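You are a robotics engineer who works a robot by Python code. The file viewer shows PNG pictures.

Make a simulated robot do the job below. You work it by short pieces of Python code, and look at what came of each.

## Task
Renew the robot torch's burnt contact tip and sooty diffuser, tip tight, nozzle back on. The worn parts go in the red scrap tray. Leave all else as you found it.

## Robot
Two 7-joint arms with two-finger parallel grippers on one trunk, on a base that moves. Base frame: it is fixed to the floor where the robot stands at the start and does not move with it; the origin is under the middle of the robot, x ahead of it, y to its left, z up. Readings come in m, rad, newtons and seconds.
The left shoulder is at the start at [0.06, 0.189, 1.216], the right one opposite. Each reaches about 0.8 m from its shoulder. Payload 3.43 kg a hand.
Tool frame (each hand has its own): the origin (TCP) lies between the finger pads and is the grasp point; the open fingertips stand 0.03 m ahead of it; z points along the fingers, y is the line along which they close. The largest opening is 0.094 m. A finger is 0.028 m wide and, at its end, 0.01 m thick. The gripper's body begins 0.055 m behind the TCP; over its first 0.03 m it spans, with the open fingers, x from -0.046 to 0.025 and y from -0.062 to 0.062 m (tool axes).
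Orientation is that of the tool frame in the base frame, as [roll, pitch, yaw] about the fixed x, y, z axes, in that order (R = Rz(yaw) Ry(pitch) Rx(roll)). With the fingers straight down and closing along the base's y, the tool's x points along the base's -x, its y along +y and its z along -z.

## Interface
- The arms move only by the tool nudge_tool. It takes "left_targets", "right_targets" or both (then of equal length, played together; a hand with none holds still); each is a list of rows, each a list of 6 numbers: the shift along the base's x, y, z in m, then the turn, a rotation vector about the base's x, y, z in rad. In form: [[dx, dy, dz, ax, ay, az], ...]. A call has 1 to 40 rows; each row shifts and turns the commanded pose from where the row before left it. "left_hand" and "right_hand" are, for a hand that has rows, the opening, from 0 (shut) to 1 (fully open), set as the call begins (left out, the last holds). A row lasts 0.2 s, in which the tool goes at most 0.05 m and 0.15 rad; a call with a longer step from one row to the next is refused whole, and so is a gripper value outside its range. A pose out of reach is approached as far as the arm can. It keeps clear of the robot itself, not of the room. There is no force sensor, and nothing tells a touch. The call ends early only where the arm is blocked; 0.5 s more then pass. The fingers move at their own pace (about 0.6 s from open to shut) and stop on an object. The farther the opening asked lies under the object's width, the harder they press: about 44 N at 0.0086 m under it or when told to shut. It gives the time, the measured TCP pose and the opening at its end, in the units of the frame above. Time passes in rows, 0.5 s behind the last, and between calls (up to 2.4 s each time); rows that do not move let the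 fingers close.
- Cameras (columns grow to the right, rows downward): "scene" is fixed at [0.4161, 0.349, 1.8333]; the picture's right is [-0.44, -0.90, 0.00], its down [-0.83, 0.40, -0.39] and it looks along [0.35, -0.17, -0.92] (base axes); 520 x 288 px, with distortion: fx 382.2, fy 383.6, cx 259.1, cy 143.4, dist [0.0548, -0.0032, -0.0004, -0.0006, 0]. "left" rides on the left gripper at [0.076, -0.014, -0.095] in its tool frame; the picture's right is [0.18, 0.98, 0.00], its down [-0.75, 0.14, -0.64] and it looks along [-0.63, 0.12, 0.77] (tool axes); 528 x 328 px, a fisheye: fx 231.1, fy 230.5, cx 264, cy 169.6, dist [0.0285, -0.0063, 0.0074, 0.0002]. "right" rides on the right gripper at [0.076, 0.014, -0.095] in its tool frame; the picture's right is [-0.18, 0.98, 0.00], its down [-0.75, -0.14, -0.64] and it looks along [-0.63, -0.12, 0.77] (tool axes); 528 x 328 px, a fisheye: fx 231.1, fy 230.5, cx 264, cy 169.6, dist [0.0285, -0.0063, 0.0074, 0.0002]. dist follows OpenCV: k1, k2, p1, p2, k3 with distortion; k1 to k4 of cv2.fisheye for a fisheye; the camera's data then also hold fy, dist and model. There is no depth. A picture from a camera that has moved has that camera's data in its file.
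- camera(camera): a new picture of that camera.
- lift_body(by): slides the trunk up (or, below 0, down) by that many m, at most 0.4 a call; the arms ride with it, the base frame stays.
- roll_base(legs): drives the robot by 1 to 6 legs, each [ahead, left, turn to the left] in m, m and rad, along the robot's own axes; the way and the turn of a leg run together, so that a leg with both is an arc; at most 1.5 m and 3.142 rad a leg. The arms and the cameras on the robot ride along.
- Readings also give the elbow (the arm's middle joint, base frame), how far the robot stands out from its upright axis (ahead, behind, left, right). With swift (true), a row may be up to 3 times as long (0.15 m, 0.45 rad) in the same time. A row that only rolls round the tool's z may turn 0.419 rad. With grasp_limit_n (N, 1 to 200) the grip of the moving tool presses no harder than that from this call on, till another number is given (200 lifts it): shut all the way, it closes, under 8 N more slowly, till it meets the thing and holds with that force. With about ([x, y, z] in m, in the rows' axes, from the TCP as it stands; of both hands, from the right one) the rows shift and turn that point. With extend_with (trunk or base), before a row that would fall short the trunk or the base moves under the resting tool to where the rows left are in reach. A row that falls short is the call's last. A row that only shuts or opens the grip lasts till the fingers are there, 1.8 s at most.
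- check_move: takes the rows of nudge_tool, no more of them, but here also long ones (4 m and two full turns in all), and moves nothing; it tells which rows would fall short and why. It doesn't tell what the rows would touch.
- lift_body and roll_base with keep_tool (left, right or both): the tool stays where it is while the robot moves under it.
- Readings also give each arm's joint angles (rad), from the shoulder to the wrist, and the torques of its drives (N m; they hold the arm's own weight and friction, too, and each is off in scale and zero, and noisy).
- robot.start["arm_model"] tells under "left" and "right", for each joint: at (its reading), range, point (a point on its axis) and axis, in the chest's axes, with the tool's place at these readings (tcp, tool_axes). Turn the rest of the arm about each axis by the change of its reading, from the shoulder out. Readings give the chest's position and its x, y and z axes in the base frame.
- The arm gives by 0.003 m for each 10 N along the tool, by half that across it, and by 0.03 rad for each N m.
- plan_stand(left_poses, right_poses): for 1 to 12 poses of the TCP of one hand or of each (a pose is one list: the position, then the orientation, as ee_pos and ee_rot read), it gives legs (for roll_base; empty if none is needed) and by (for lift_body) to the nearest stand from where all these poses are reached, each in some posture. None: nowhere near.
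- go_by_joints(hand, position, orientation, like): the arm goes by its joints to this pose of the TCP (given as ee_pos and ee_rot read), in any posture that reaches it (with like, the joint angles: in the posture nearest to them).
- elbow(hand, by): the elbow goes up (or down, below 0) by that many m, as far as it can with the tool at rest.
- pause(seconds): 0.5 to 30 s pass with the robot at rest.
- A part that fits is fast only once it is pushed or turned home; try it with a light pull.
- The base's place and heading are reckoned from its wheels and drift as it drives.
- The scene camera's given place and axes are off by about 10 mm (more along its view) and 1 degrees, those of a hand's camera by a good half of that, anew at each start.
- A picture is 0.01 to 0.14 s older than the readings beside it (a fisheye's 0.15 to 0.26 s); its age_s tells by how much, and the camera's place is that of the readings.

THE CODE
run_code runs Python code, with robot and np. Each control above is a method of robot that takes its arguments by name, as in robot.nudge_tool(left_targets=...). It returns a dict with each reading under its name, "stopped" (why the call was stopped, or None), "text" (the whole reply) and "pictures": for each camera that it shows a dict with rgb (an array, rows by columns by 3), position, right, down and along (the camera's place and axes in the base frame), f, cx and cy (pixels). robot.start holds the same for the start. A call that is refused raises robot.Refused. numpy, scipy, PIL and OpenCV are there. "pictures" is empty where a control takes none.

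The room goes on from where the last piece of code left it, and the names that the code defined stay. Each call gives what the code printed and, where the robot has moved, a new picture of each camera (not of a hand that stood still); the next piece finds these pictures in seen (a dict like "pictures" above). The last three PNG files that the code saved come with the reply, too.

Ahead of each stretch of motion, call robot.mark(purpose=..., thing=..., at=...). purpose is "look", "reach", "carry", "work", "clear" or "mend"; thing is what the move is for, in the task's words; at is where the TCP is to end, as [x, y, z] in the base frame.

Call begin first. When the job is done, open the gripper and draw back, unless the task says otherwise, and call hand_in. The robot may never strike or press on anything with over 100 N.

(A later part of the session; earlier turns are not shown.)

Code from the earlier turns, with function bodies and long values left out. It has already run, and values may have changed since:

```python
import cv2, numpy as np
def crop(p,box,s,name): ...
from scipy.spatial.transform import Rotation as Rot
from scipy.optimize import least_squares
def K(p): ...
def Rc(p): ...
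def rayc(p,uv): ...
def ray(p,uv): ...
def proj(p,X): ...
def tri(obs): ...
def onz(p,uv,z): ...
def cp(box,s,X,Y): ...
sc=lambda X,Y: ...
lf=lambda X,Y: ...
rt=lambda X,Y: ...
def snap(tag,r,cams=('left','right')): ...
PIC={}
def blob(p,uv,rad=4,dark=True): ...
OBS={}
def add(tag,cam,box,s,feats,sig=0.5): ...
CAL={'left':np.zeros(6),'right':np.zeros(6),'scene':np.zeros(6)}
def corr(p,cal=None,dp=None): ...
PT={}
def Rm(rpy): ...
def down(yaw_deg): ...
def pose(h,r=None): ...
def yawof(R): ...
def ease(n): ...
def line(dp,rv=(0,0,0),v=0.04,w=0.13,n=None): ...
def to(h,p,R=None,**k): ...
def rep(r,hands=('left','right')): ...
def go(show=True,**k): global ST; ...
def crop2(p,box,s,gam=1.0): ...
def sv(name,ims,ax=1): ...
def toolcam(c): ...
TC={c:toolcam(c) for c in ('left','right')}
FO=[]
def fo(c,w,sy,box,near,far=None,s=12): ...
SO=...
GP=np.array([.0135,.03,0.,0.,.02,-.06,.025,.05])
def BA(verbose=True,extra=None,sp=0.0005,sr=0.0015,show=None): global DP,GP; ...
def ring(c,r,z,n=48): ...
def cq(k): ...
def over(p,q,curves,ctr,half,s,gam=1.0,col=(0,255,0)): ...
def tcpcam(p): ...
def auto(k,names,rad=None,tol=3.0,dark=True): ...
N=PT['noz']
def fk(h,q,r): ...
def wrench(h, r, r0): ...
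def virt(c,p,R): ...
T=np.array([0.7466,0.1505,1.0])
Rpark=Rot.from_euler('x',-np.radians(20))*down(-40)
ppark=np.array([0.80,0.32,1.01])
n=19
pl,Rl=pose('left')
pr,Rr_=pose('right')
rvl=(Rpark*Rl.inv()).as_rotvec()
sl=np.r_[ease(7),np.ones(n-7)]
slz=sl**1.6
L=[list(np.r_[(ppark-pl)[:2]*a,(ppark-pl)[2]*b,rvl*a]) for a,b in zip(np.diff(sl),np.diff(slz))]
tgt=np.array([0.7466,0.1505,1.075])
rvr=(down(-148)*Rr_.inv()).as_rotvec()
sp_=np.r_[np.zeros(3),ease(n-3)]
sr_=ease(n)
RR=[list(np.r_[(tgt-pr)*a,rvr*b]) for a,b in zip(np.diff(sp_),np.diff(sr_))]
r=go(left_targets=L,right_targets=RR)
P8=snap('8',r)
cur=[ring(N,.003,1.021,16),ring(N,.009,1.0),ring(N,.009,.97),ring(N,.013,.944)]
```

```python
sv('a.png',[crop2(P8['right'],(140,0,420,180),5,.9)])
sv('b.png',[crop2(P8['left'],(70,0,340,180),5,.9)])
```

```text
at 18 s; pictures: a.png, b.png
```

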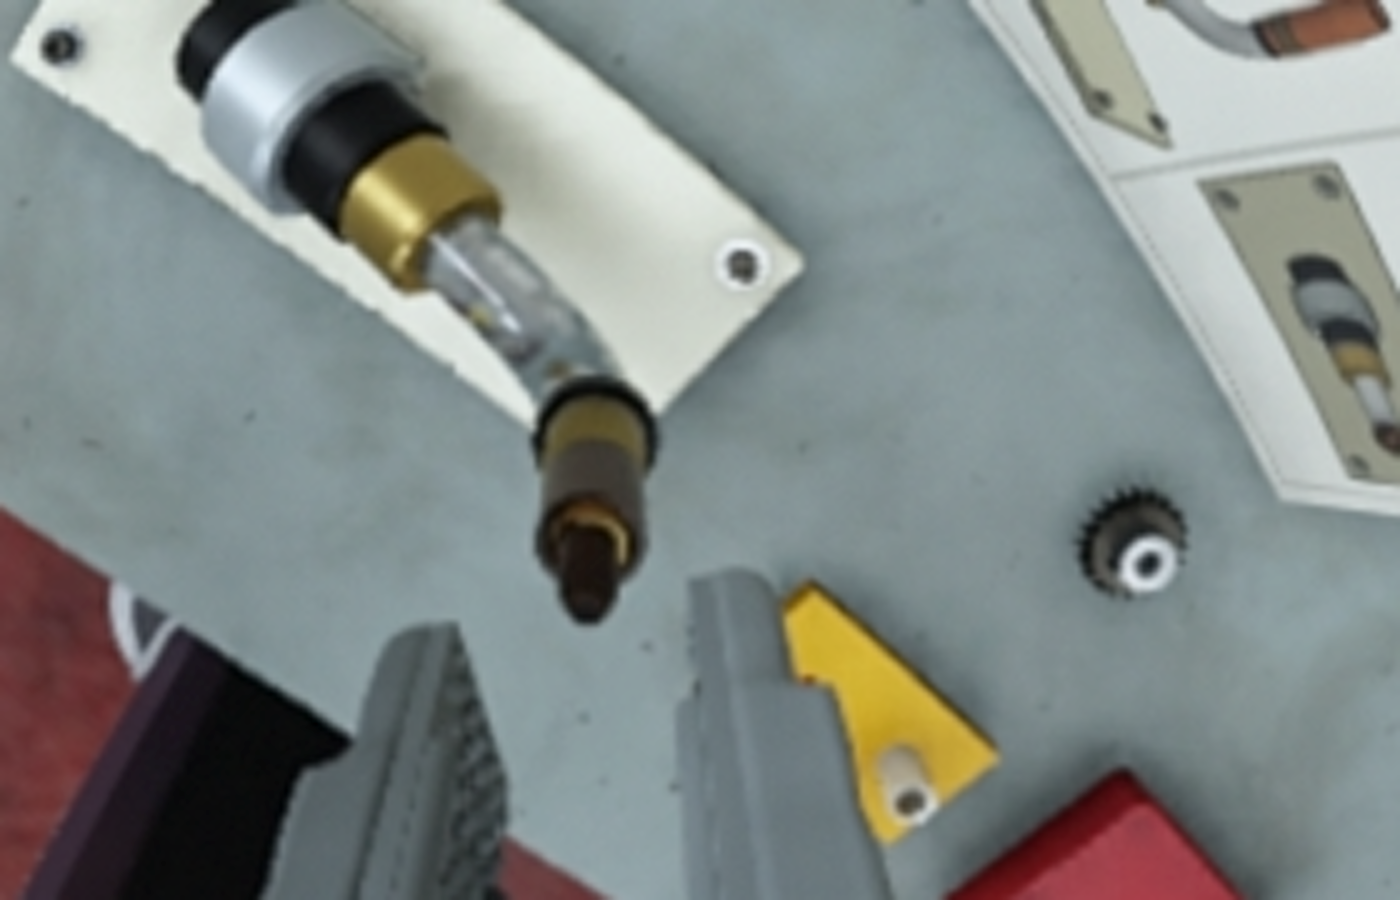

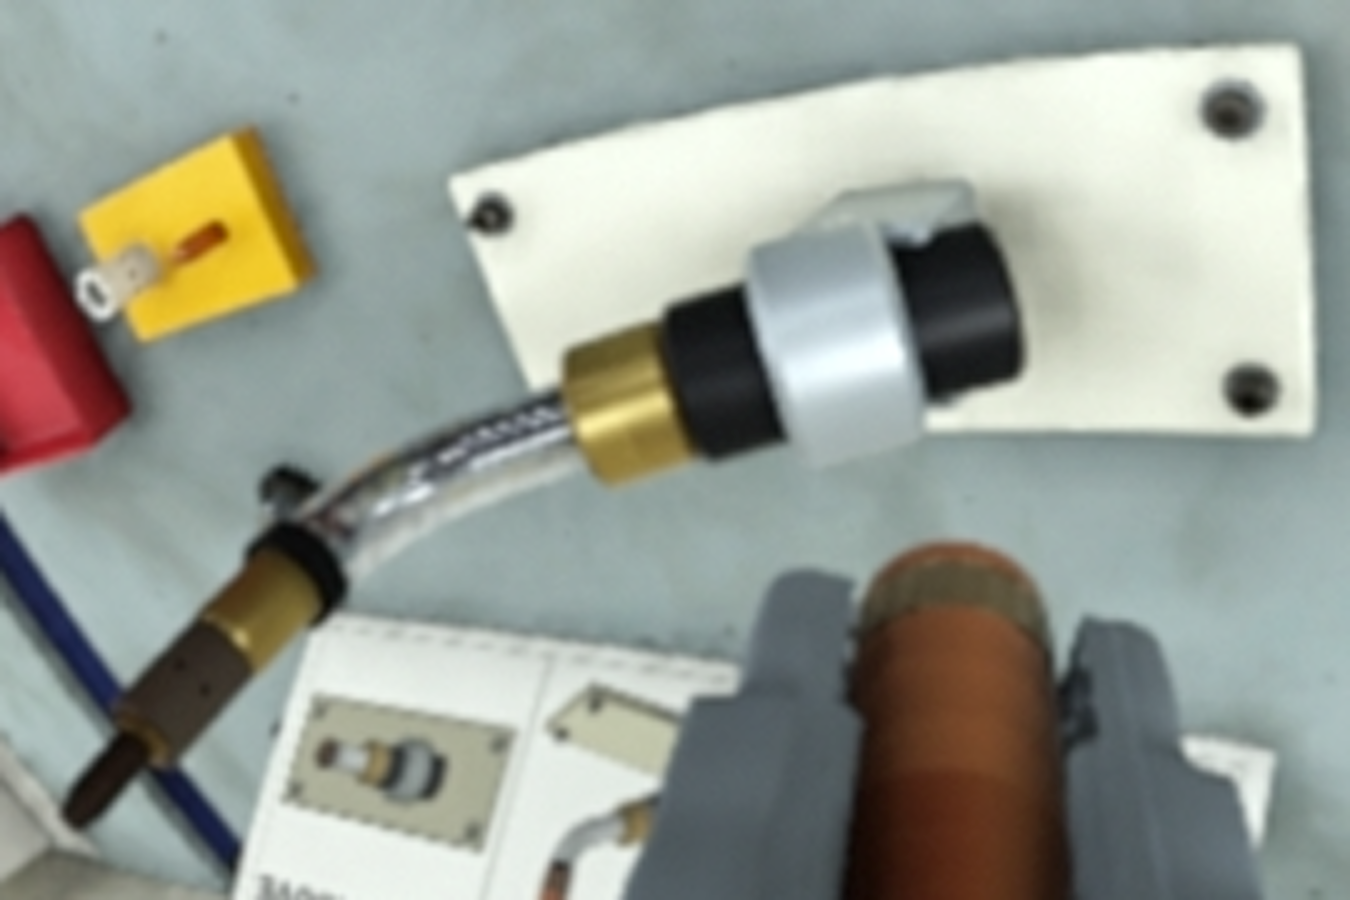

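```python
for k in [k for k in OBS if k[0]=='8']: del OBS[k]
add('8','right',(140,0),5,dict(br=(742,266),fl=(61,46),gear=(1148,564),diff=(910,803),y_br=(1000,758),y_fr=(886,845),y_bl=(807,586),card_br=(1283,497),s2=(647,647,3),s7=(603,780,3)))
add('8','left',(70,0),5,dict(fr=(491,215),fl=(1232,111),bl=(1251,390),diff=(96,295),tip=(175,259),y_fr=(79,215),y_fl=(231,132),y_bl=(299,288),y_br=(143,343),s2=(294,98,3),s7=(160,37,3),card_bl=(1276,750)))
add('8','left',(59,99),9,dict(otip=(230,583),dtop=(352,447)),0.4)
add('8','right',(215-80,57),9,dict(otip=(1105,581),dtop=(1108,465)),0.4)
add('7','right',(365-80,70),9,dict(otip=(1272,613),dtop=(1198,532)),0.5)
import inspect
def BA(verbose=True,extra=None,sp=0.0004,sr=0.0012,show=None):
    global DP,GP,ROFF
    from collections import Counter
    cnt=Counter(k[2] for k in OBS); names=sorted(n for n in cnt if cnt[n]>=2)
    pics=sorted({k[:2] for k in OBS})
    hp=[k for k in pics if k[1]!='scene']
    for n in names:
        if n not in PT: PT[n]=tri([(corr(PIC[k[:2]]),v[0]) for k,v in OBS.items() if k[2]==n])[0]
    x0=np.r_[CAL['left'],CAL['right'],CAL['scene'],np.zeros(6),GP,LOFF,np.concatenate([DP.get(k,np.zeros(6))-np.r_[LOFF*(k[1]=='left'),0,0,0] for k in hp]),np.concatenate([PT[n] for n in names])]
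    byp={k:[(names.index(o[2]),v) for o,v in OBS.items() if o[:2]==k and o[2] in names] for k in pics}
    o=35+6*len(hp)
    def f(x,det=False):
        cal=dict(left=x[:6],right=x[6:12],scene=x[12:18]); b=x[18:24]; g=x[24:32]; X=x[o:].reshape(-1,3)
        res=[x[:3]/.004,x[3:6]/.008,x[6:9]/.004,x[9:12]/.008,x[12:15]/.012,x[15:18]/.017,b/np.array([.01,.01,.001,.002,.002,.02]),(g[:4]-[.0137,.03,0,0])/[.0005,.0007,.001,.0005],x[32:35]/.001]
        out={}
        for c in ('left','right'):
            q=corr(TC[c],cal[c]); A=[];U=[];W=[]
            for cc,sx,sy,w,uv,sg in FO:
                if cc==c: A.append([g[2]+sx*g[0],sy*(w/2+g[3]),g[1]]);U.append(uv);W.append(sg)
            for cc,sy,i,uv in SO:
                if cc==c: A.append([g[4],sy*g[6+i],g[5]]);U.append(uv);W.append(.4)
            e=proj(q,np.array(A))-U; res.append((e/np.array(W)[:,None]).ravel()); out[c]=np.round(e,1).tolist()
        for k in pics:
            if not byp[k]: continue
            dp=None
            if k in hp:
                i=hp.index(k); dp=x[35+6*i:41+6*i]; res+= [dp[:3]/sp,dp[3:]/sr]
                if k[1]=='left': dp=dp+np.r_[x[32:35],0,0,0]
            q=corr(PIC[k],cal[k[1]],dp)
            Xk=X[[i for i,_ in byp[k]]]
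            if k[0]=='0': Xk=Rot.from_rotvec(b[3:]).apply(Xk)+b[:3]
            e=np.atleast_2d(proj(q,Xk))-np.array([v[0] for _,v in byp[k]])
            if det: out[k]={names[i]:np.round(ee,1).tolist() for (i,_),ee in zip(byp[k],e) if np.abs(ee).max()>0.7}
            res.append((e/np.array([v[1] for _,v in byp[k]])[:,None]).ravel())
        if extra: res.append(extra(cal,dict(zip(names,X))))
        return out if det else np.concatenate(res)
    s=least_squares(f,x0,x_scale=0.001,loss='soft_l1',f_scale=2.0,max_nfev=12)
    x=s.x; CAL.update(left=x[:6],right=x[6:12],scene=x[12:18]); GP=x[24:32]; LOFF[:]=x[32:35]
    DP={k:x[35+6*i:41+6*i]+np.r_[LOFF*(k[1]=='left'),0,0,0] for i,k in enumerate(hp)}
    sd=np.sqrt(np.diag(np.linalg.pinv(s.jac.T@s.jac)))
    for i,n in enumerate(names): PT[n]=x[o+3*i:o+3*i+3]
    if verbose:
        print('cost',s.cost,'n',len(s.fun),len(x)); print('L',CAL['left'],sd[:6]);print('R',CAL['right'],sd[6:12]);print('G',GP,'LOFF',LOFF)
        for i,n in enumerate(names):
            if show is None or n in show: print(n,PT[n],np.round(sd[o+3*i:o+3*i+3]*1000,1))
        print({k:v for k,v in f(x,True).items() if v and (show is None or k not in ('left','right'))})
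LOFF=np.zeros(3)
def ex(cal,X): return np.r_[(X['noz']-X['otip'])[:2]/.0002,(X['dtop']-X['otip'])[:2]/.0003]
BA(extra=ex)
for k,v in DP.items(): print(k,v*1000)
```

```text
cost 223.0428433047523 n 415 158
L [ 0.0026 -0.0016  0.0015 -0.008   0.0001 -0.    ] [0.0002 0.0007 0.0009 0.0016 0.0015 0.0012]
R [ 0.0045  0.0006 -0.0053 -0.0027 -0.0039  0.0072] [0.0003 0.0007 0.0009 0.0015 0.0014 0.0013]
G [ 0.0134  0.0298 -0.0004  0.001   0.0244 -0.0651  0.0214  0.0391] LOFF [-0.0014 -0.0015 -0.0002]
bl [0.8411 0.3095 0.8155] [0.7 0.8 1.3]
br [0.7688 0.1132 0.8157] [0.6 0.6 1.5]
card_bl [0.9666 0.268  0.8068] [1.9 1.1 2.5]
card_br [ 0.7789 -0.1093  0.8034] [0.9 1.6 2.3]
diff [ 0.6174 -0.0233  0.8378] [0.6 0.7 1.5]
dtop [0.7448 0.1491 1.0001] [0.4 0.6 1.1]
fl [0.7741 0.3345 0.8152] [0.6 0.8 1.2]
fr [0.7022 0.1377 0.8136] [0.5 0.5 1.3]
gear [ 0.7351 -0.0611  0.8217] [0.7 0.9 1.7]
noz [0.7447 0.1491 1.0237] [0.5 0.6 1.1]
otip [0.7446 0.149  1.0213] [0.4 0.6 1.1]
s2 [0.6234 0.0859 0.801 ] [0.5 0.5 1.3]
s6 [ 0.6569 -0.0731  0.7994] [0.6 0.9 1.7]
s7 [0.5665 0.0513 0.8002] [0.5 0.5 1.4]
tip [0.6357 0.0275 0.8345] [0.6 0.8 1.6]
y_bl [0.6736 0.0433 0.8133] [0.5 0.7 1.5]
y_br [ 0.6359 -0.0614  0.8119] [0.6 0.8 1.6]
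y_fl [0.6169 0.0639 0.8117] [0.6 0.6 1.5]
y_fr [ 0.5792 -0.0405  0.812 ] [0.6 0.8 1.6]
{'left': [[0.1, 0.5], [-0.1, 0.7], [0.5, 0.5], [-0.5, 0.0], [0.3, 0.2], [-0.6, 0.8], [0.4, -0.3], [-0.6, -0.7], [-0.1, -0.1], [-0.1, -0.1], [-0.1, -0.0], [-0.0, -0.1]], 'right': [[0.1, 0.3], [0.4, 0.0], [0.1, -0.3], [-0.2, -1.5], [0.9, -0.7], [0.2, -0.2], [0.0, 0.1], [-0.1, 0.2], [-0.1, 0.2], [-0.1, -0.1]], ('0', 'left'): {'y_fr': [-1.1, -0.1]}, ('1', 'left'): {'noz': [-0.7, -0.1]}, ('7', 'right'): {'otip': [-0.3, 0.8], 'dtop': [-1.0, 0.0]}, ('8', 'right'): {'fl': [-0.8, -0.7], 'y_bl': [1.0, 0.5], 's7': [13.9, 0.8]}}
('0', 'left') [-1.2459 -1.6225 -0.0433 -0.4412 -0.6288 -0.0525]
('0', 'right') [-0.1504  0.0642 -0.1392 -0.0496  1.3711  0.5604]
('1', 'left') [-1.9505 -2.3217  0.1715 -2.8109  1.3774 -0.7004]
('1', 'right') [-0.2766 -0.2063  0.1653 -0.1056  0.3912 -0.9706]
('2', 'left') [-1.8726 -1.2946 -0.5117 -0.0144  0.828   0.1884]
('3', 'left') [-2.0587 -1.6339 -0.4601  0.5224  0.371   0.8275]
('3', 'right') [ 0.2733 -0.1657 -0.204  -1.2661 -0.3028 -0.6152]
('7', 'left') [-0.583  -1.5106 -0.0066  0.2193 -1.8432  0.3514]
('7', 'right') [ 0.6825 -0.1592 -0.0554  0.3347 -1.1876 -0.8064]
('8', 'left') [-0.7107 -1.3072 -0.2288  1.0038 -0.6068 -0.8083]
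('8', 'right') [-0.1993  1.1164  0.2802 -0.1042  0.8066  1.0032]
at 18 s; pictures: none, as the robot has not moved
```

```python
del OBS[('8','right','s7')]
def tp(k):
    q=cq(k); t=corr(TC[k[1]]); R=Rc(q)@Rc(t).T; return q['position']-R@t['position'],Rot.from_matrix(R)
p,R=tp(('8','right')); print(p,R.as_matrix()[:,2],yawof(R))
AX=PT['otip'].copy()
tgt=np.array([AX[0],AX[1],1.034]); rv=(down(-148)*R.inv()).as_rotvec()
robot.mark(purpose='reach',thing='burnt contact tip',at=list(tgt))
r=go(right_targets=line(tgt-p,rv,n=4),right_hand=0.22)
P9=snap('9',r); print(tp(('9','right'))[0],tp(('9','right'))[1].as_matrix()[:,2]); RR9=r
def torchcur(A=None):
    A=AX if A is None else A
    return [ring(A,.0028,1.0213,16),ring(A,.004,1.017,24),ring(A,.009,1.0),ring(A,.009,.97),ring(A,.013,.945)]
sv('a.png',[over(P9['left'],cq(('8','left')),torchcur(),T,(40,50),9,.8),over(P9['right'],cq(('9','right')),torchcur(),T,(40,50),9,.8)])
```

```text
[0.7465 0.1482 1.0754] [-0.0046 -0.0044 -1.    ] -147.78776223536943
right [0.7452 0.1503 1.0346] yaw -148.4 z [ 0.0019 -0.0031 -1.    ] w 0.0206 
  q [-0.599, 0.806, 0.061, 1.466, -0.003, 0.805, 2.848] 
  tq [0.43, -16.34, -9.54, -4.62, -0.05, -0.08, -0.04]
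t 18.8 stopped None chest [0.2899, 0.227, 1.2157]
[0.7435 0.1491 1.0334] [ 0.0009 -0.0017 -1.    ]
box (np.int64(59), np.int64(99)) s 9
box (np.int64(218), np.int64(79)) s 9
at 19 s; pictures: scene, right, a.png
```

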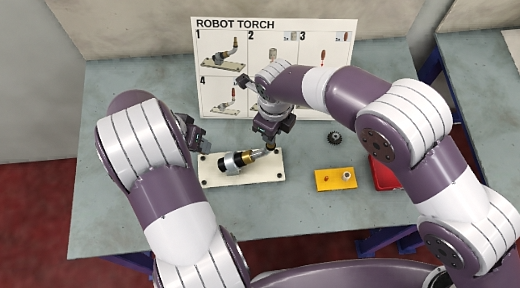

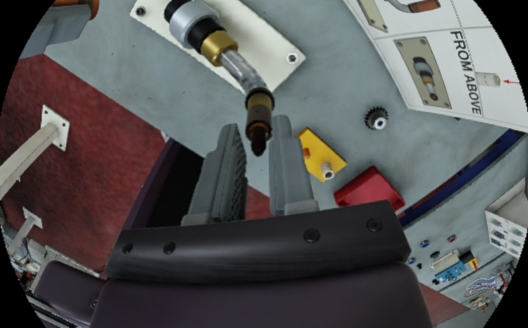

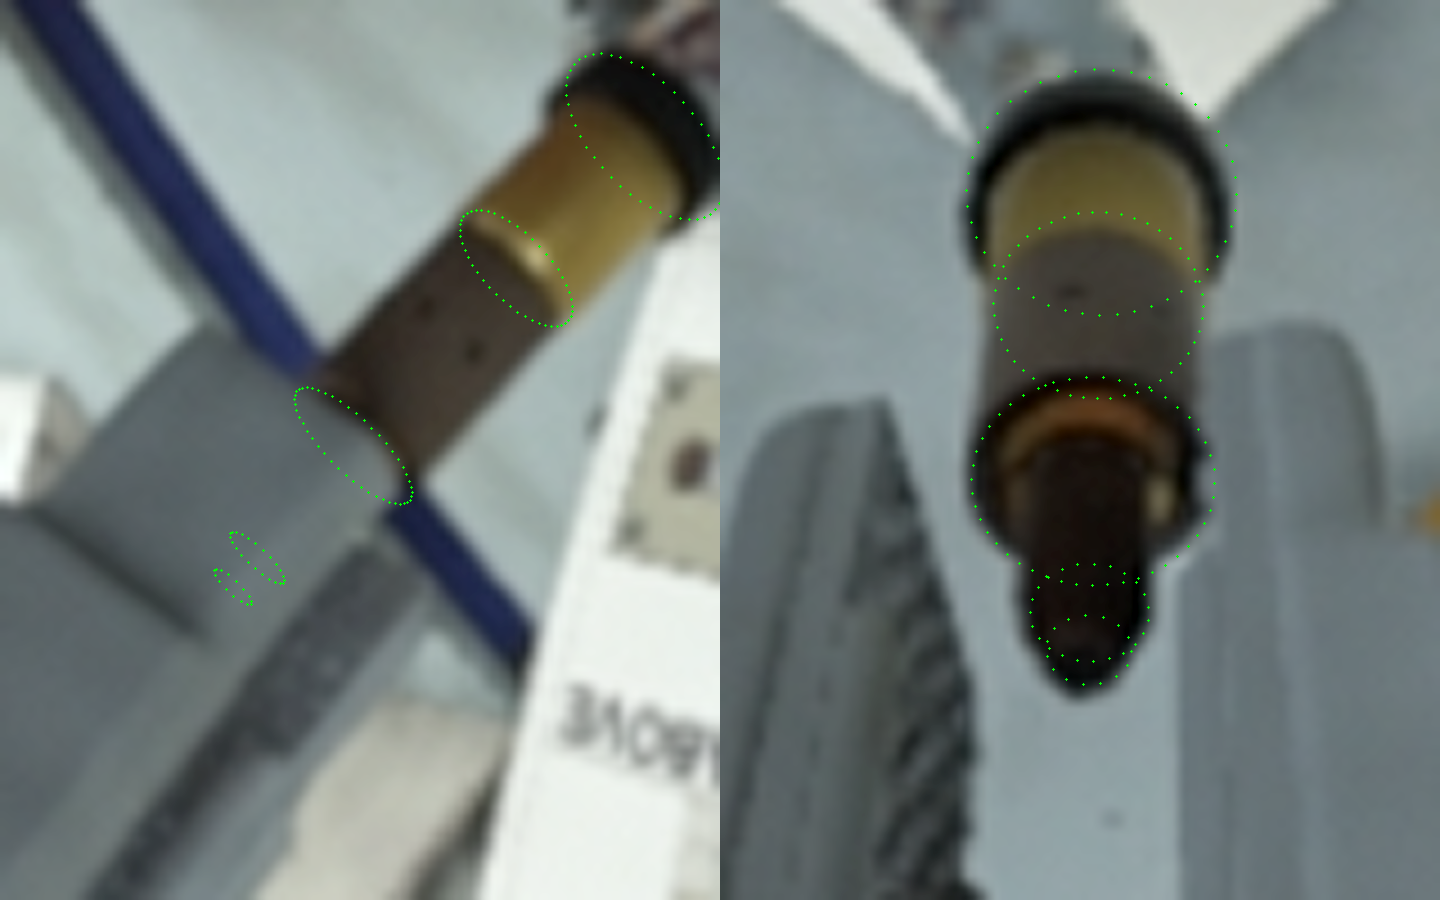

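```python
def intool(c,uv,zt):
    o,d=ray(corr(TC[c]),uv); return o+d*(zt-o[2])/d[2]
p,R=tp(('9','right'))
a=intool('right',cp((218-80,79),9,1083,660),p[2]-1.0213); b=intool('right',cp((218-80,79),9,1090,484),p[2]-1.0001); print(a,b)
d=R.apply((a+b)/2); print(d, AX-p)
robot.mark(purpose='reach',thing='burnt contact tip',at=list(tgt))
r=go(right_targets=[[d[0],d[1],0,0,0,0],[0]*6],right_hand=0.0)
print(wrench('right',r,RR9))
P10=snap('10',r); print(tp(('10','right'))[0],tp(('10','right'))[1].as_matrix()[:,2]); RR10=r
sv('a.png',[over(P10['left'],cq(('8','left')),torchcur(),T,(40,50),9,.8),over(P10['right'],cq(('10','right')),torchcur(),T,(40,50),9,.7)])
```

```text
[0.0001 0.0001 0.0121] [0.001  0.0004 0.0333]
[ 0.0007  0.     -0.0227] [ 0.0011 -0.0001 -0.0121]
right [0.7455 0.15   1.0347] yaw -148.5 z [-0.0017  0.0008 -1.    ] w 0.008 
  q [-0.597, 0.81, 0.059, 1.459, -0.002, 0.813, 2.847] 
  tq [0.66, -16.02, -10.3, -5.85, -0.15, -0.36, -0.07]
t 19.5 stopped None chest [0.2893, 0.2271, 1.2157]
[ 6.0678  1.0147 -0.4732 -0.242   0.9401  0.0284]
[0.7442 0.1499 1.034 ] [-0.0026 -0.0014 -1.    ]
box (np.int64(59), np.int64(99)) s 9
box (np.int64(219), np.int64(80)) s 9
at 20 s; pictures: scene, right, a.png
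```

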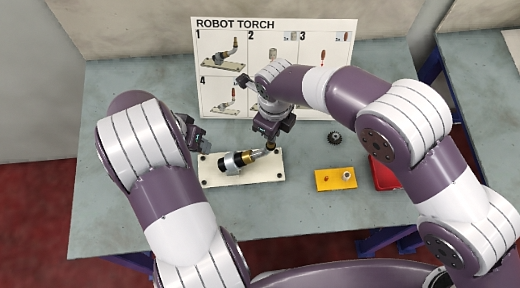

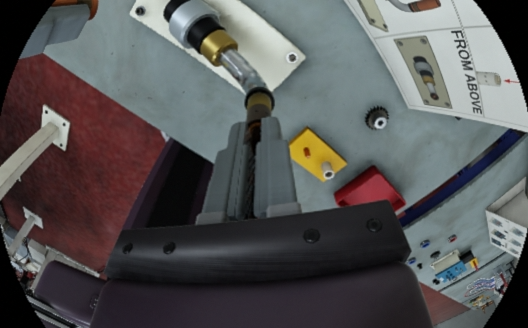

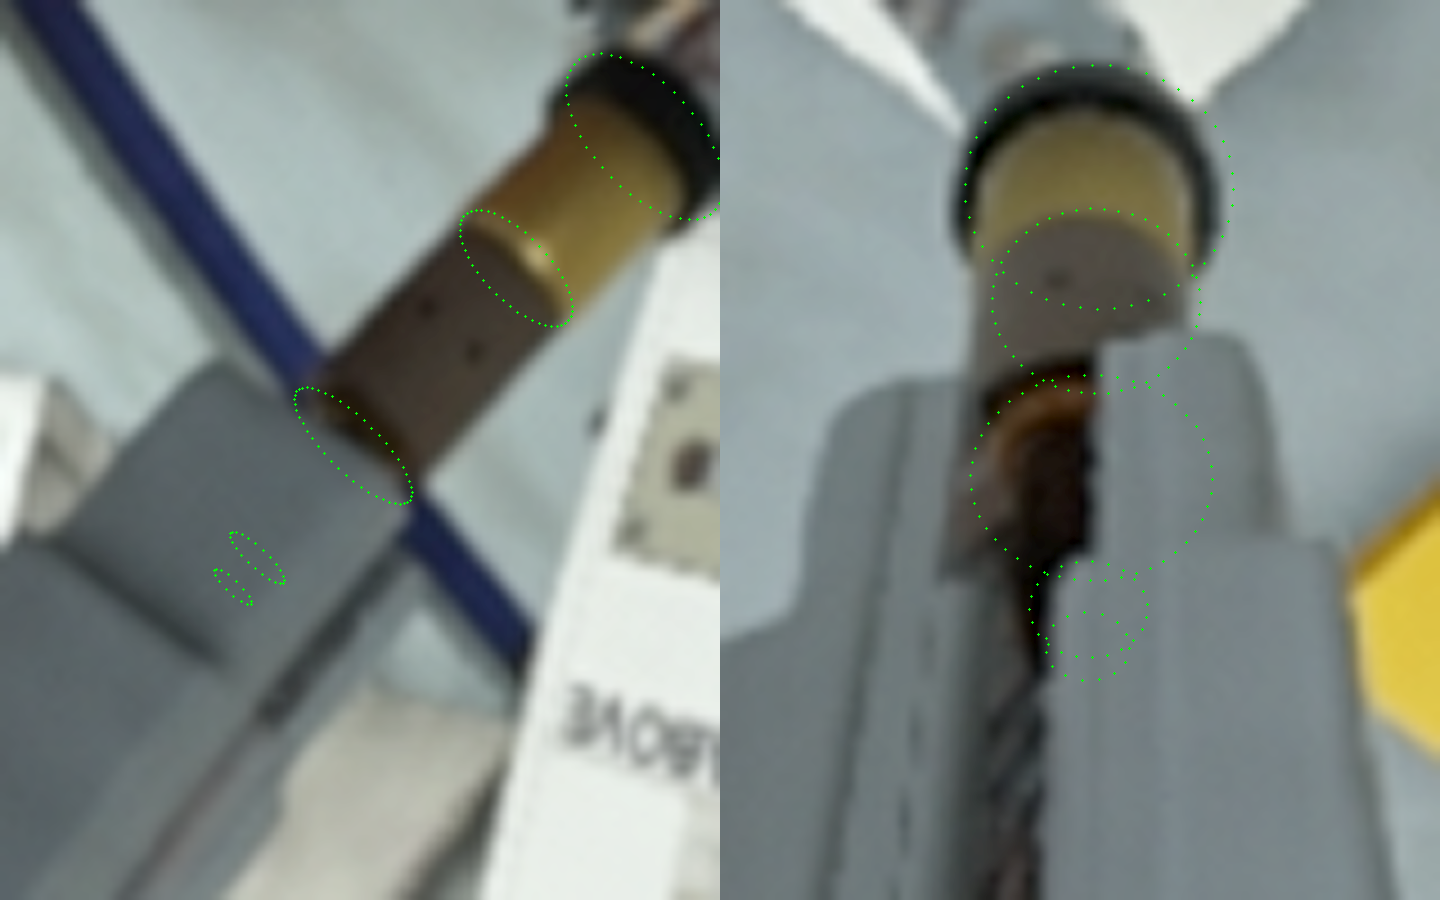

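```python
def roll(ang,dz=0,w=0.36,lead=(0.1,0.22)):
    s=np.sign(ang); a=abs(ang); lead=list(lead); rest=a-sum(lead)-0.2
    n=int(np.ceil(rest/w)); st=lead+[rest/n]*n+[0.2]
    return [[0,0,dz*x/a,0,0,s*x] for x in st]
rows=roll(np.radians(150))
print(robot.check_move(right_targets=rows)['text'])
robot.mark(purpose='work',thing='burnt contact tip',at=list(tgt))
r=go(right_targets=rows)
print(wrench('right',r,RR9))
P11=snap('11',r); print(tp(('11','right'))[0],tp(('11','right'))[1].as_matrix()[:,2]); RR11=r
sv('a.png',[over(P11['left'],cq(('8','left')),torchcur(),T,(40,50),9,.8),over(P11['right'],cq(('11','right')),torchcur(),T,(40,50),9,.7)])
```

```text
every row is in reach
right [0.7468 0.1487 1.035 ] yaw 1.9 z [-0.0031  0.0035 -1.    ] w 0.008 
  q [-0.595, 0.789, 0.101, 1.433, 0.005, 0.819, 0.216] 
  tq [1.31, -15.99, -9.28, -4.24, -0.53, 0.25, -0.04]
t 21.7 stopped None chest [0.2899, 0.2276, 1.2157]
[ 0.0157 -1.9366  0.1141 -0.3185  0.1605  0.002 ]
[0.7432 0.1498 1.0353] [-0.0029  0.0038 -1.    ]
box (np.int64(59), np.int64(99)) s 9
box (np.int64(220), np.int64(86)) s 9
at 22 s; pictures: scene, right, a.png
```

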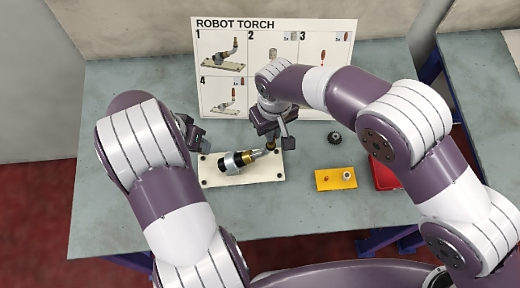

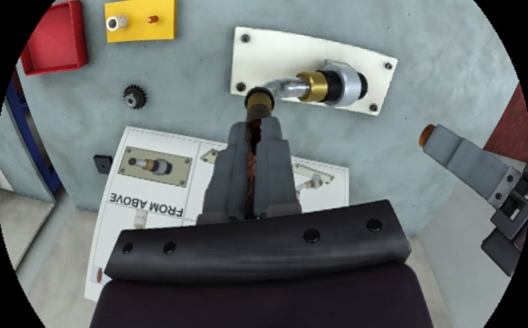

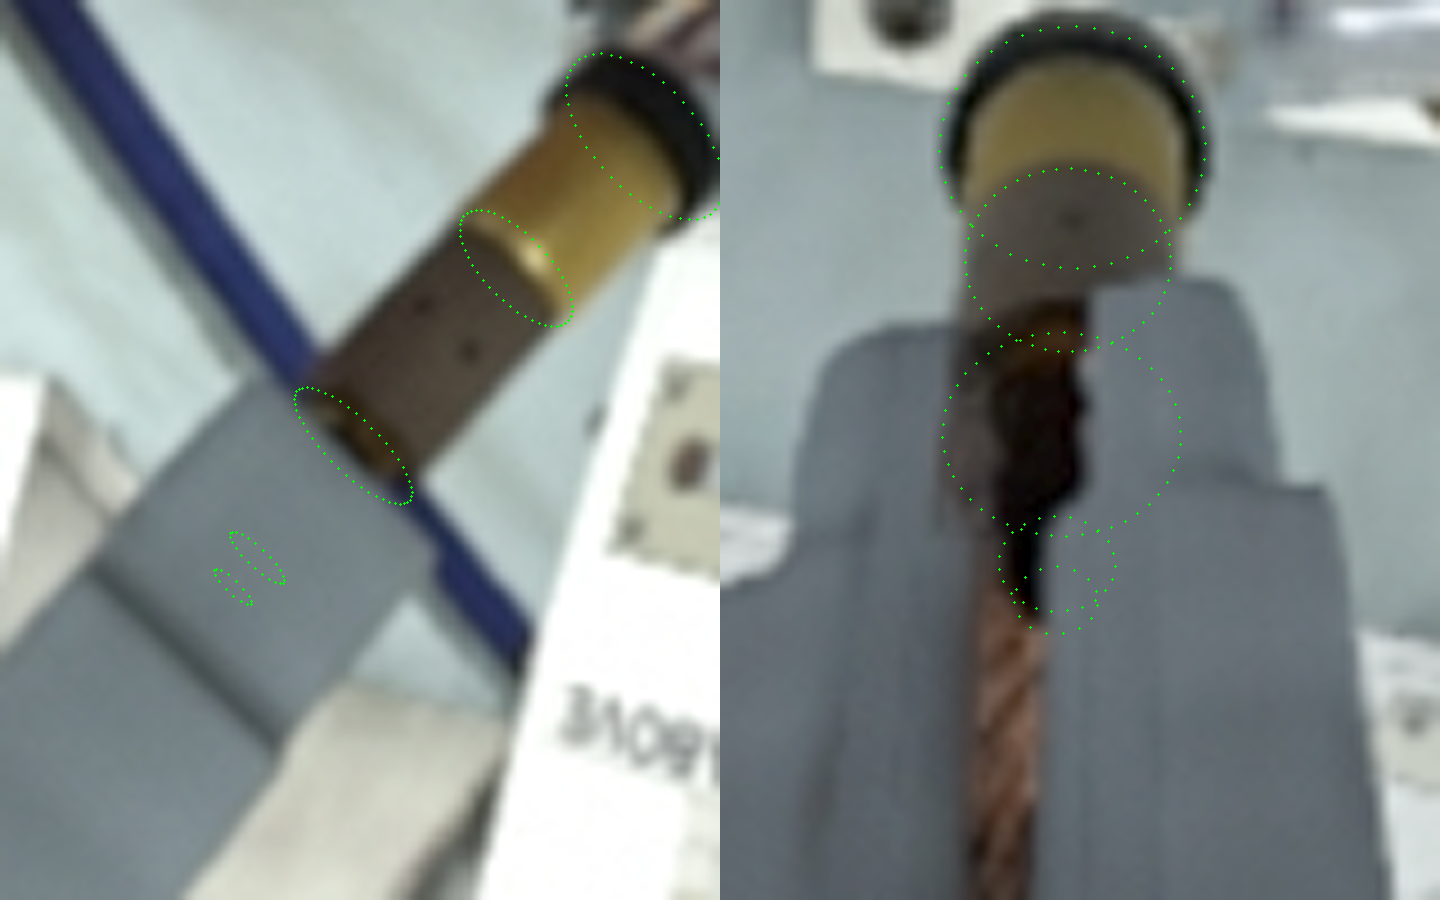

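```python
rows=roll(np.radians(179),dz=0.003)
print(robot.check_move(right_targets=rows)['text'])
r=go(right_targets=rows)
print(wrench('right',r,RR9))
P12=snap('12',r); print(tp(('12','right'))[0],tp(('12','right'))[1].as_matrix()[:,2]); RR12=r
for k,p in PIC.items():
    if k[1]=='right': print(k,tcpcam(p)[0]-p['tcp'],(tcpcam(p)[1]*Rm(p['rot']).inv()).as_rotvec())
sv('a.png',[over(P12['left'],cq(('8','left')),torchcur(),T,(40,50),9,.8),over(P12['right'],cq(('12','right')),torchcur(),T,(40,50),9,.7)])
```

```text
every row is in reach
right [0.7458 0.1504 1.0373] yaw -179.1 z [ 0.003  -0.0005 -1.    ] w 0.0084 
  q [-0.597, 0.759, 0.148, 1.415, 0.0, 0.815, -2.902] 
  tq [1.2, -18.04, -10.44, -4.78, -0.46, 0.46, -0.03]
t 24.2 stopped None chest [0.2918, 0.2274, 1.2166]
[-1.608  -2.0931  4.5437 -0.2591  0.0508 -0.0102]
[0.7437 0.1479 1.0352] [ 0.0018 -0.0017 -1.    ]
('1', 'right') [-0.0014 -0.0006 -0.0018] [-0.0012  0.0007  0.0009]
('0', 'right') [-0.0014 -0.0009 -0.001 ] [-0.0016 -0.0001 -0.0008]
('2', 'right') [-0.0023 -0.0003 -0.0006] [-0.0021  0.0008  0.0005]
('3', 'right') [-0.0022 -0.0003 -0.0013] [-0.0001  0.0001 -0.0001]
('4', 'right') [-0.0014 -0.0004 -0.0002] [0.0007 0.0004 0.0007]
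('5', 'right') [-0.0031 -0.001  -0.0009] [-0.0001  0.0004 -0.0001]
('6', 'right') [-0.0033 -0.0003  0.0006] [-0.0012  0.0002  0.0007]
('7', 'right') [-0.0035 -0.0004  0.0005] [-0.0014  0.0003  0.0004]
('8', 'right') [-0.0012 -0.002  -0.001 ] [-0.0001 -0.0018  0.0012]
('9', 'right') [-0.0017 -0.0012 -0.0012] [ 0.0013  0.0009 -0.0007]
('10', 'right') [-0.0013 -0.0001 -0.0007] [-0.0022  0.0009  0.0006]
('11', 'right') [-0.0036  0.0011  0.0003] [ 0.0003 -0.0002  0.0004]
('12', 'right') [-0.0021 -0.0025 -0.0021] [-0.0011  0.0012  0.0011]
box (np.int64(59), np.int64(99)) s 9
box (np.int64(214), np.int64(79)) s 9
at 24 s; pictures: scene, right, a.png
```

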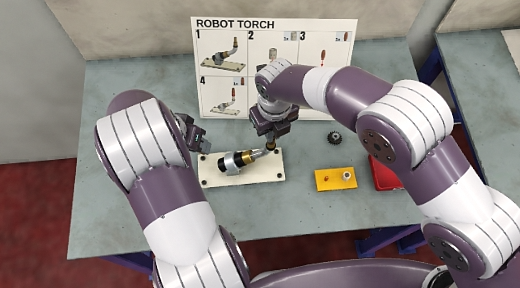

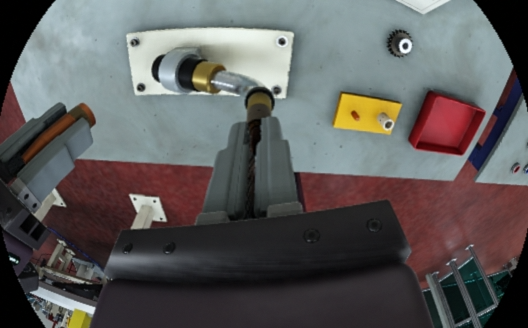

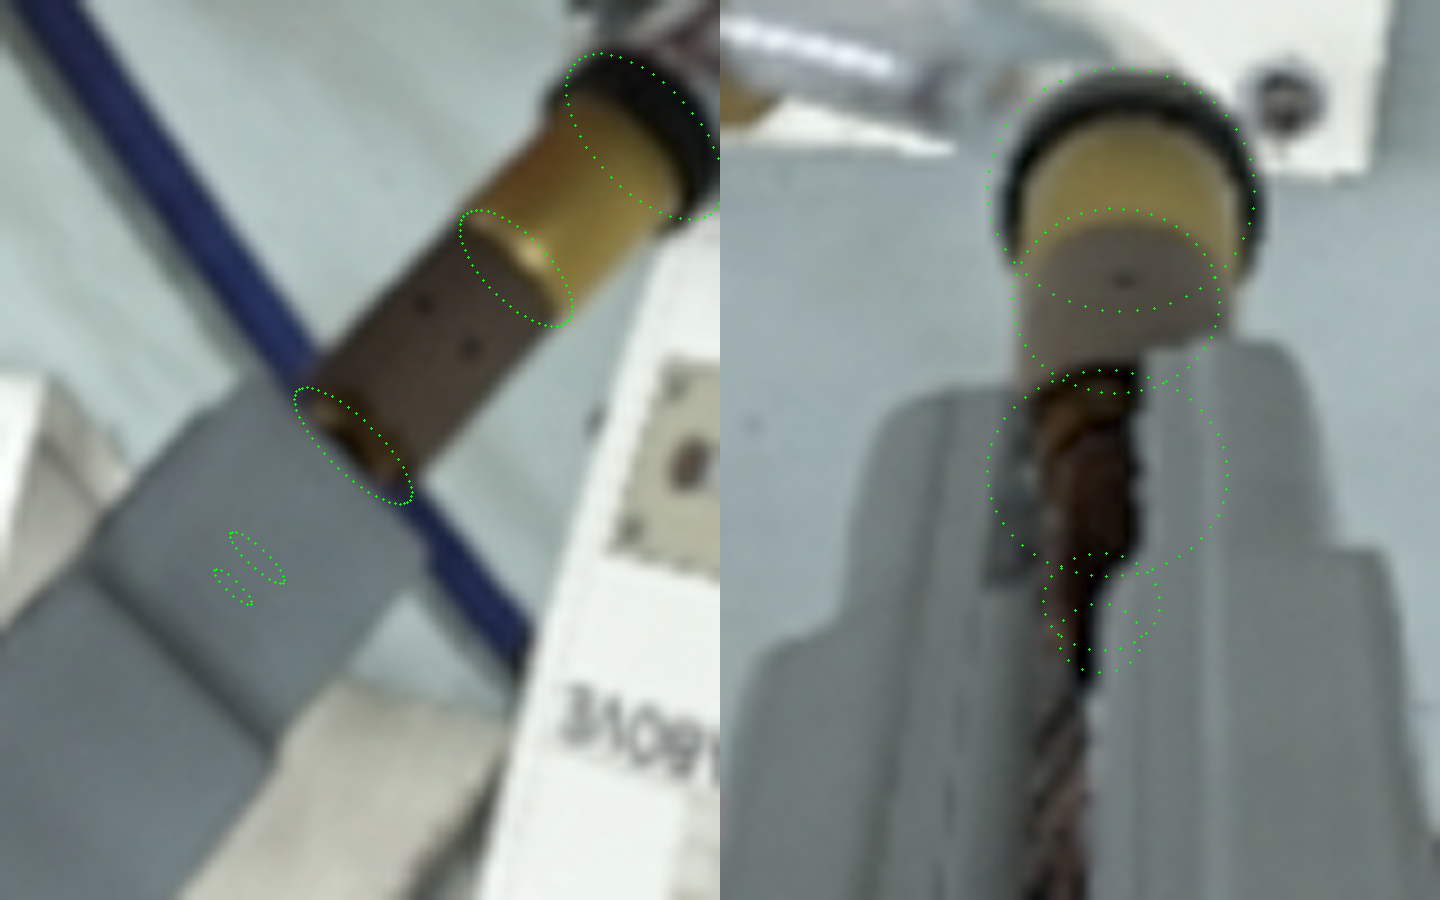

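```python
r=go(right_targets=[[0,0,0.003,0,0,0]])
print(wrench('right',r,RR9))
P13=snap('13',r); print(tp(('13','right'))[0]); RR13=r
sv('a.png',[crop2(P12['left'],(59,99,139,199),9,.8),crop2(P13['left'],(59,99,139,199),9,.8)])
```

```text
right [0.7459 0.1504 1.0373] yaw -179.0 z [ 0.001  -0.0006 -1.    ] w 0.0084 
  q [-0.597, 0.757, 0.15, 1.417, 0.0, 0.815, -2.904] 
  tq [1.63, -21.26, -12.92, -6.03, -0.57, 0.76, -0.03]
t 24.5 stopped None chest [0.2913, 0.2278, 1.2157]
[-1.9757 -3.1196 12.0662 -0.27    0.2239 -0.0096]
[0.7439 0.1479 1.0353]
at 25 s; pictures: scene, a.png
```

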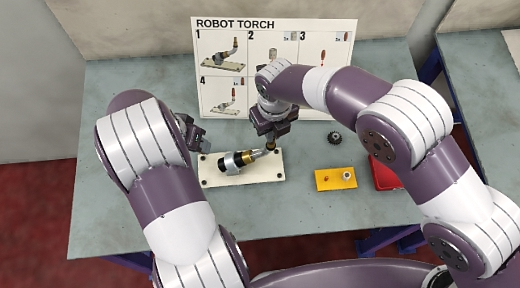

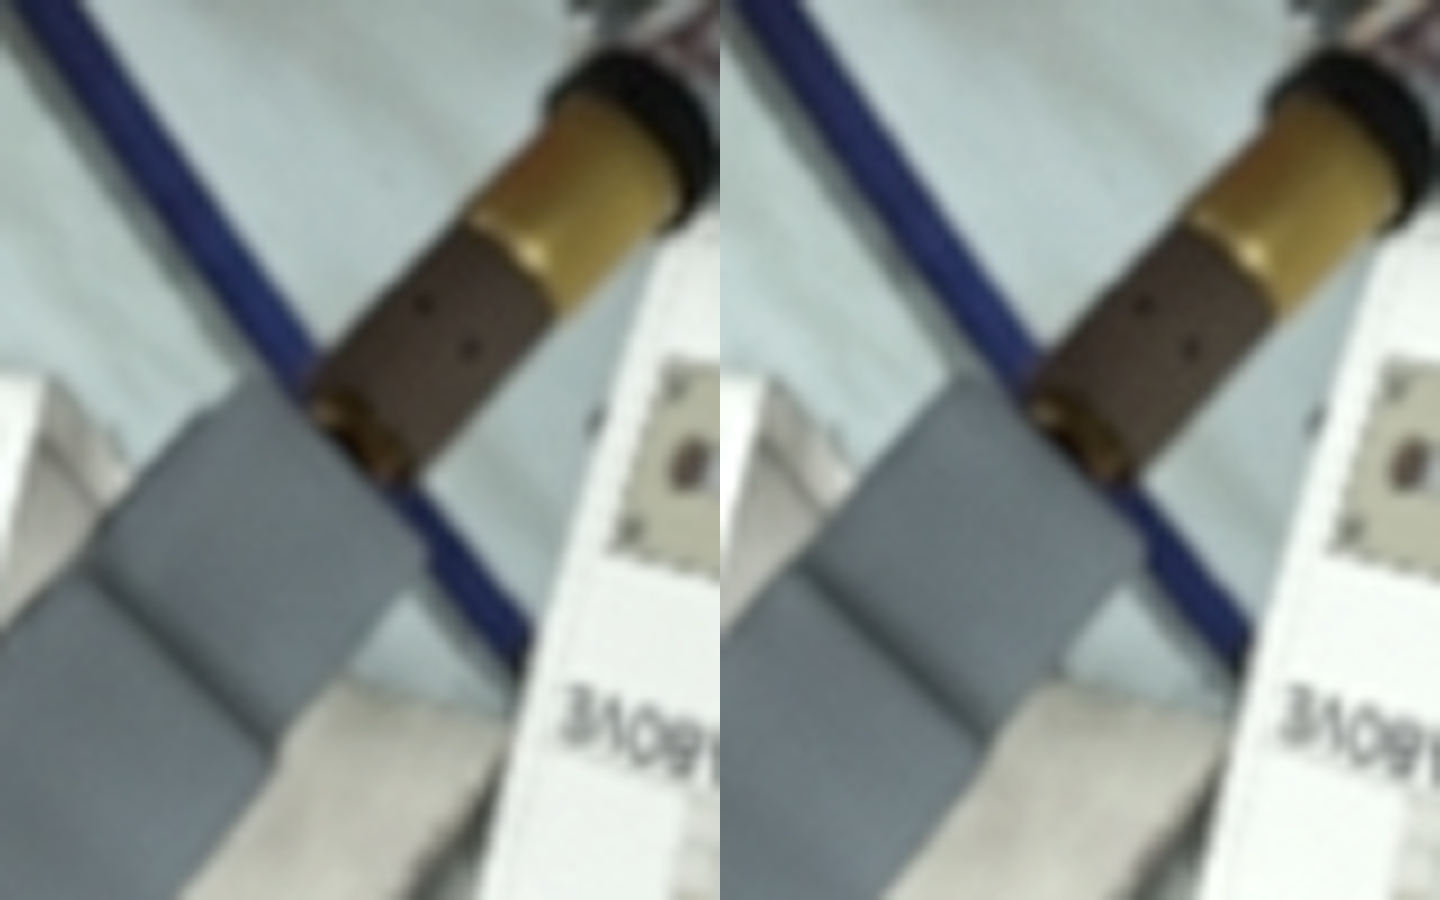

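```python
def rewind(ang,dz=0.0,op=0.22,w=0.41):
    n=int(np.ceil((abs(ang)-0.4)/w)); s=np.sign(ang)
    rows=[[0,0,dz,0,0,0],[0]*6,[0,0,0,0,0,s*0.2]]+[[0,0,0,0,0,s*(abs(ang)-0.4)/n]]*n+[[0,0,0,0,0,s*0.2]]
    return go(right_targets=rows,right_hand=op)
robot.mark(purpose='work',thing='burnt contact tip',at=[AX[0],AX[1],1.035])
r=rewind(-np.radians(329),-0.005)
P14=snap('14',r); print(tp(('14','right'))[0]); RR14=r
sv('a.png',[over(P14['left'],cq(('8','left')),torchcur(),T,(40,50),9,.8),over(P14['right'],cq(('14','right')),torchcur(),T,(40,50),9,.7)])
```

```text
right [0.7461 0.1495 1.036 ] yaw -148.5 z [-0.0021  0.0053 -1.    ] w 0.0203 
  q [-0.595, 0.735, 0.211, 1.367, 0.003, 0.827, 2.841] 
  tq [0.16, -15.39, -10.1, -5.12, -0.14, 0.06, -0.03]
t 28.6 stopped None chest [0.2898, 0.2267, 1.2158]
[0.7448 0.1484 1.0345]
box (np.int64(59), np.int64(99)) s 9
box (np.int64(216), np.int64(80)) s 9
at 29 s; pictures: scene, right, a.png
```

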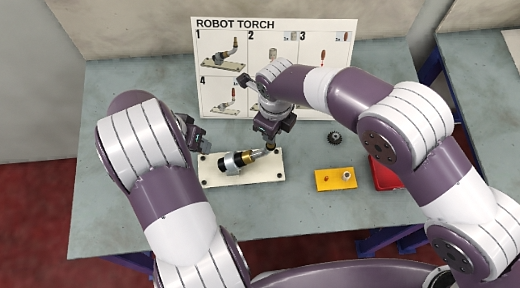

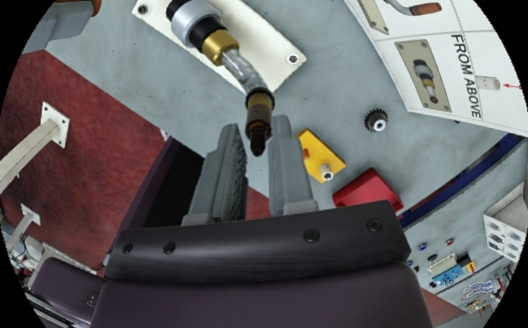

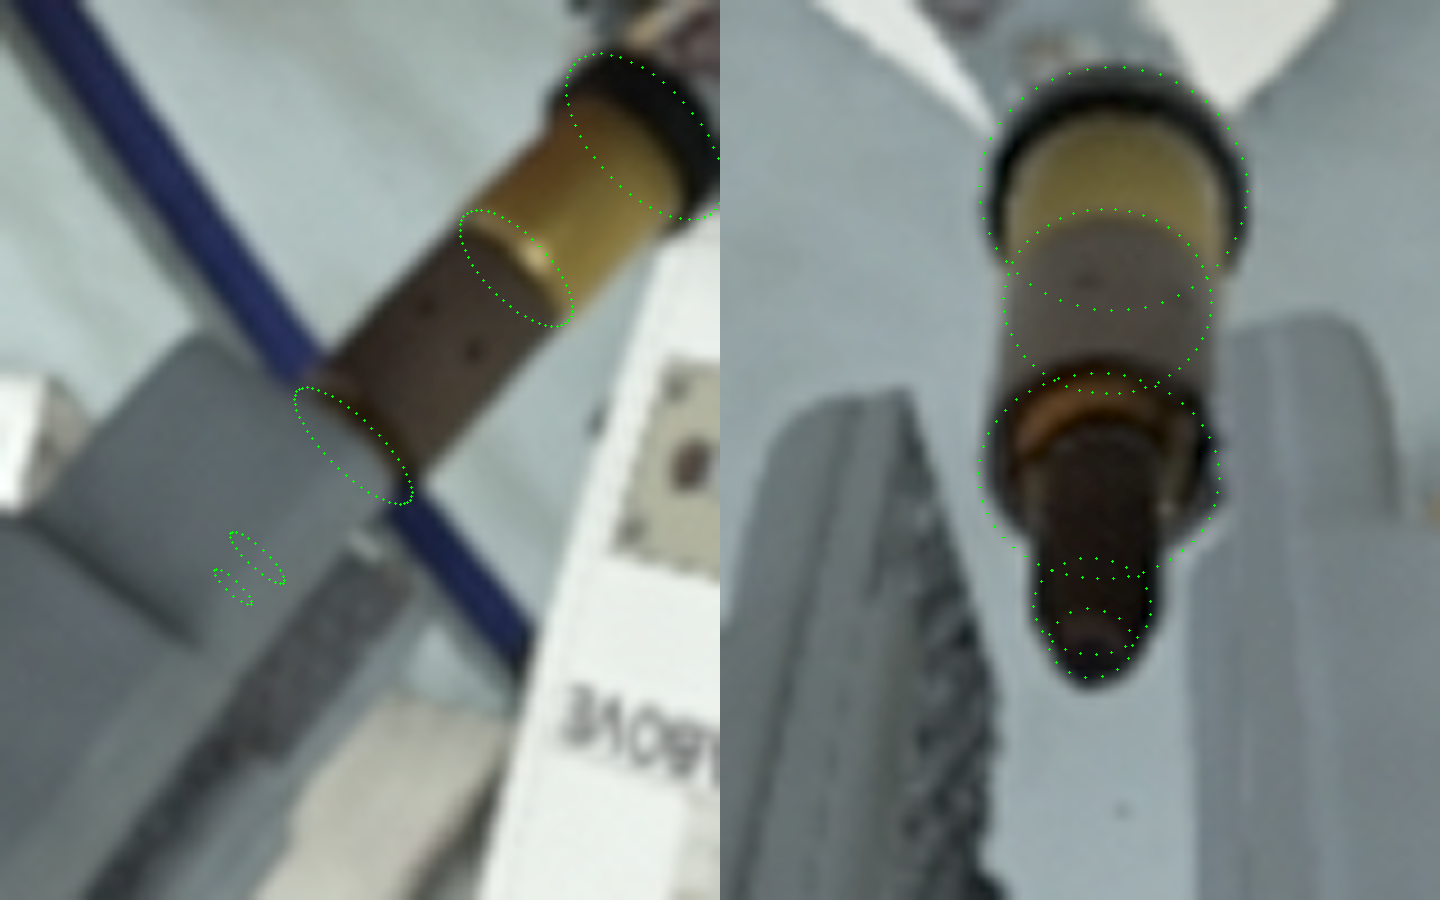

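```python
rows=[[0]*6]*3+roll(np.radians(329),dz=0.0045,w=0.40)
r=go(right_targets=rows,right_hand=0.0)
print(wrench('right',r,RR14))
P15=snap('15',r); print(tp(('15','right'))[0]); RR15=r
sv('a.png',[crop2(P12['left'],(59,99,139,199),9,.8),crop2(P15['left'],(59,99,139,199),9,.8)])
```

```text
right [0.7461 0.149  1.037 ] yaw -179.3 z [ 0.     -0.0006 -1.    ] w 0.0085 
  q [-0.599, 0.707, 0.26, 1.339, -0.003, 0.834, -2.897] 
  tq [0.75, -19.45, -13.53, -6.93, -0.08, 0.24, -0.03]
t 33.2 stopped None chest [0.2904, 0.2267, 1.2154]
[ 0.2158 -1.1735  9.1911  0.2738  0.2376 -0.0012]
[0.7441 0.1498 1.0357]
at 33 s; pictures: scene, right, a.png
```

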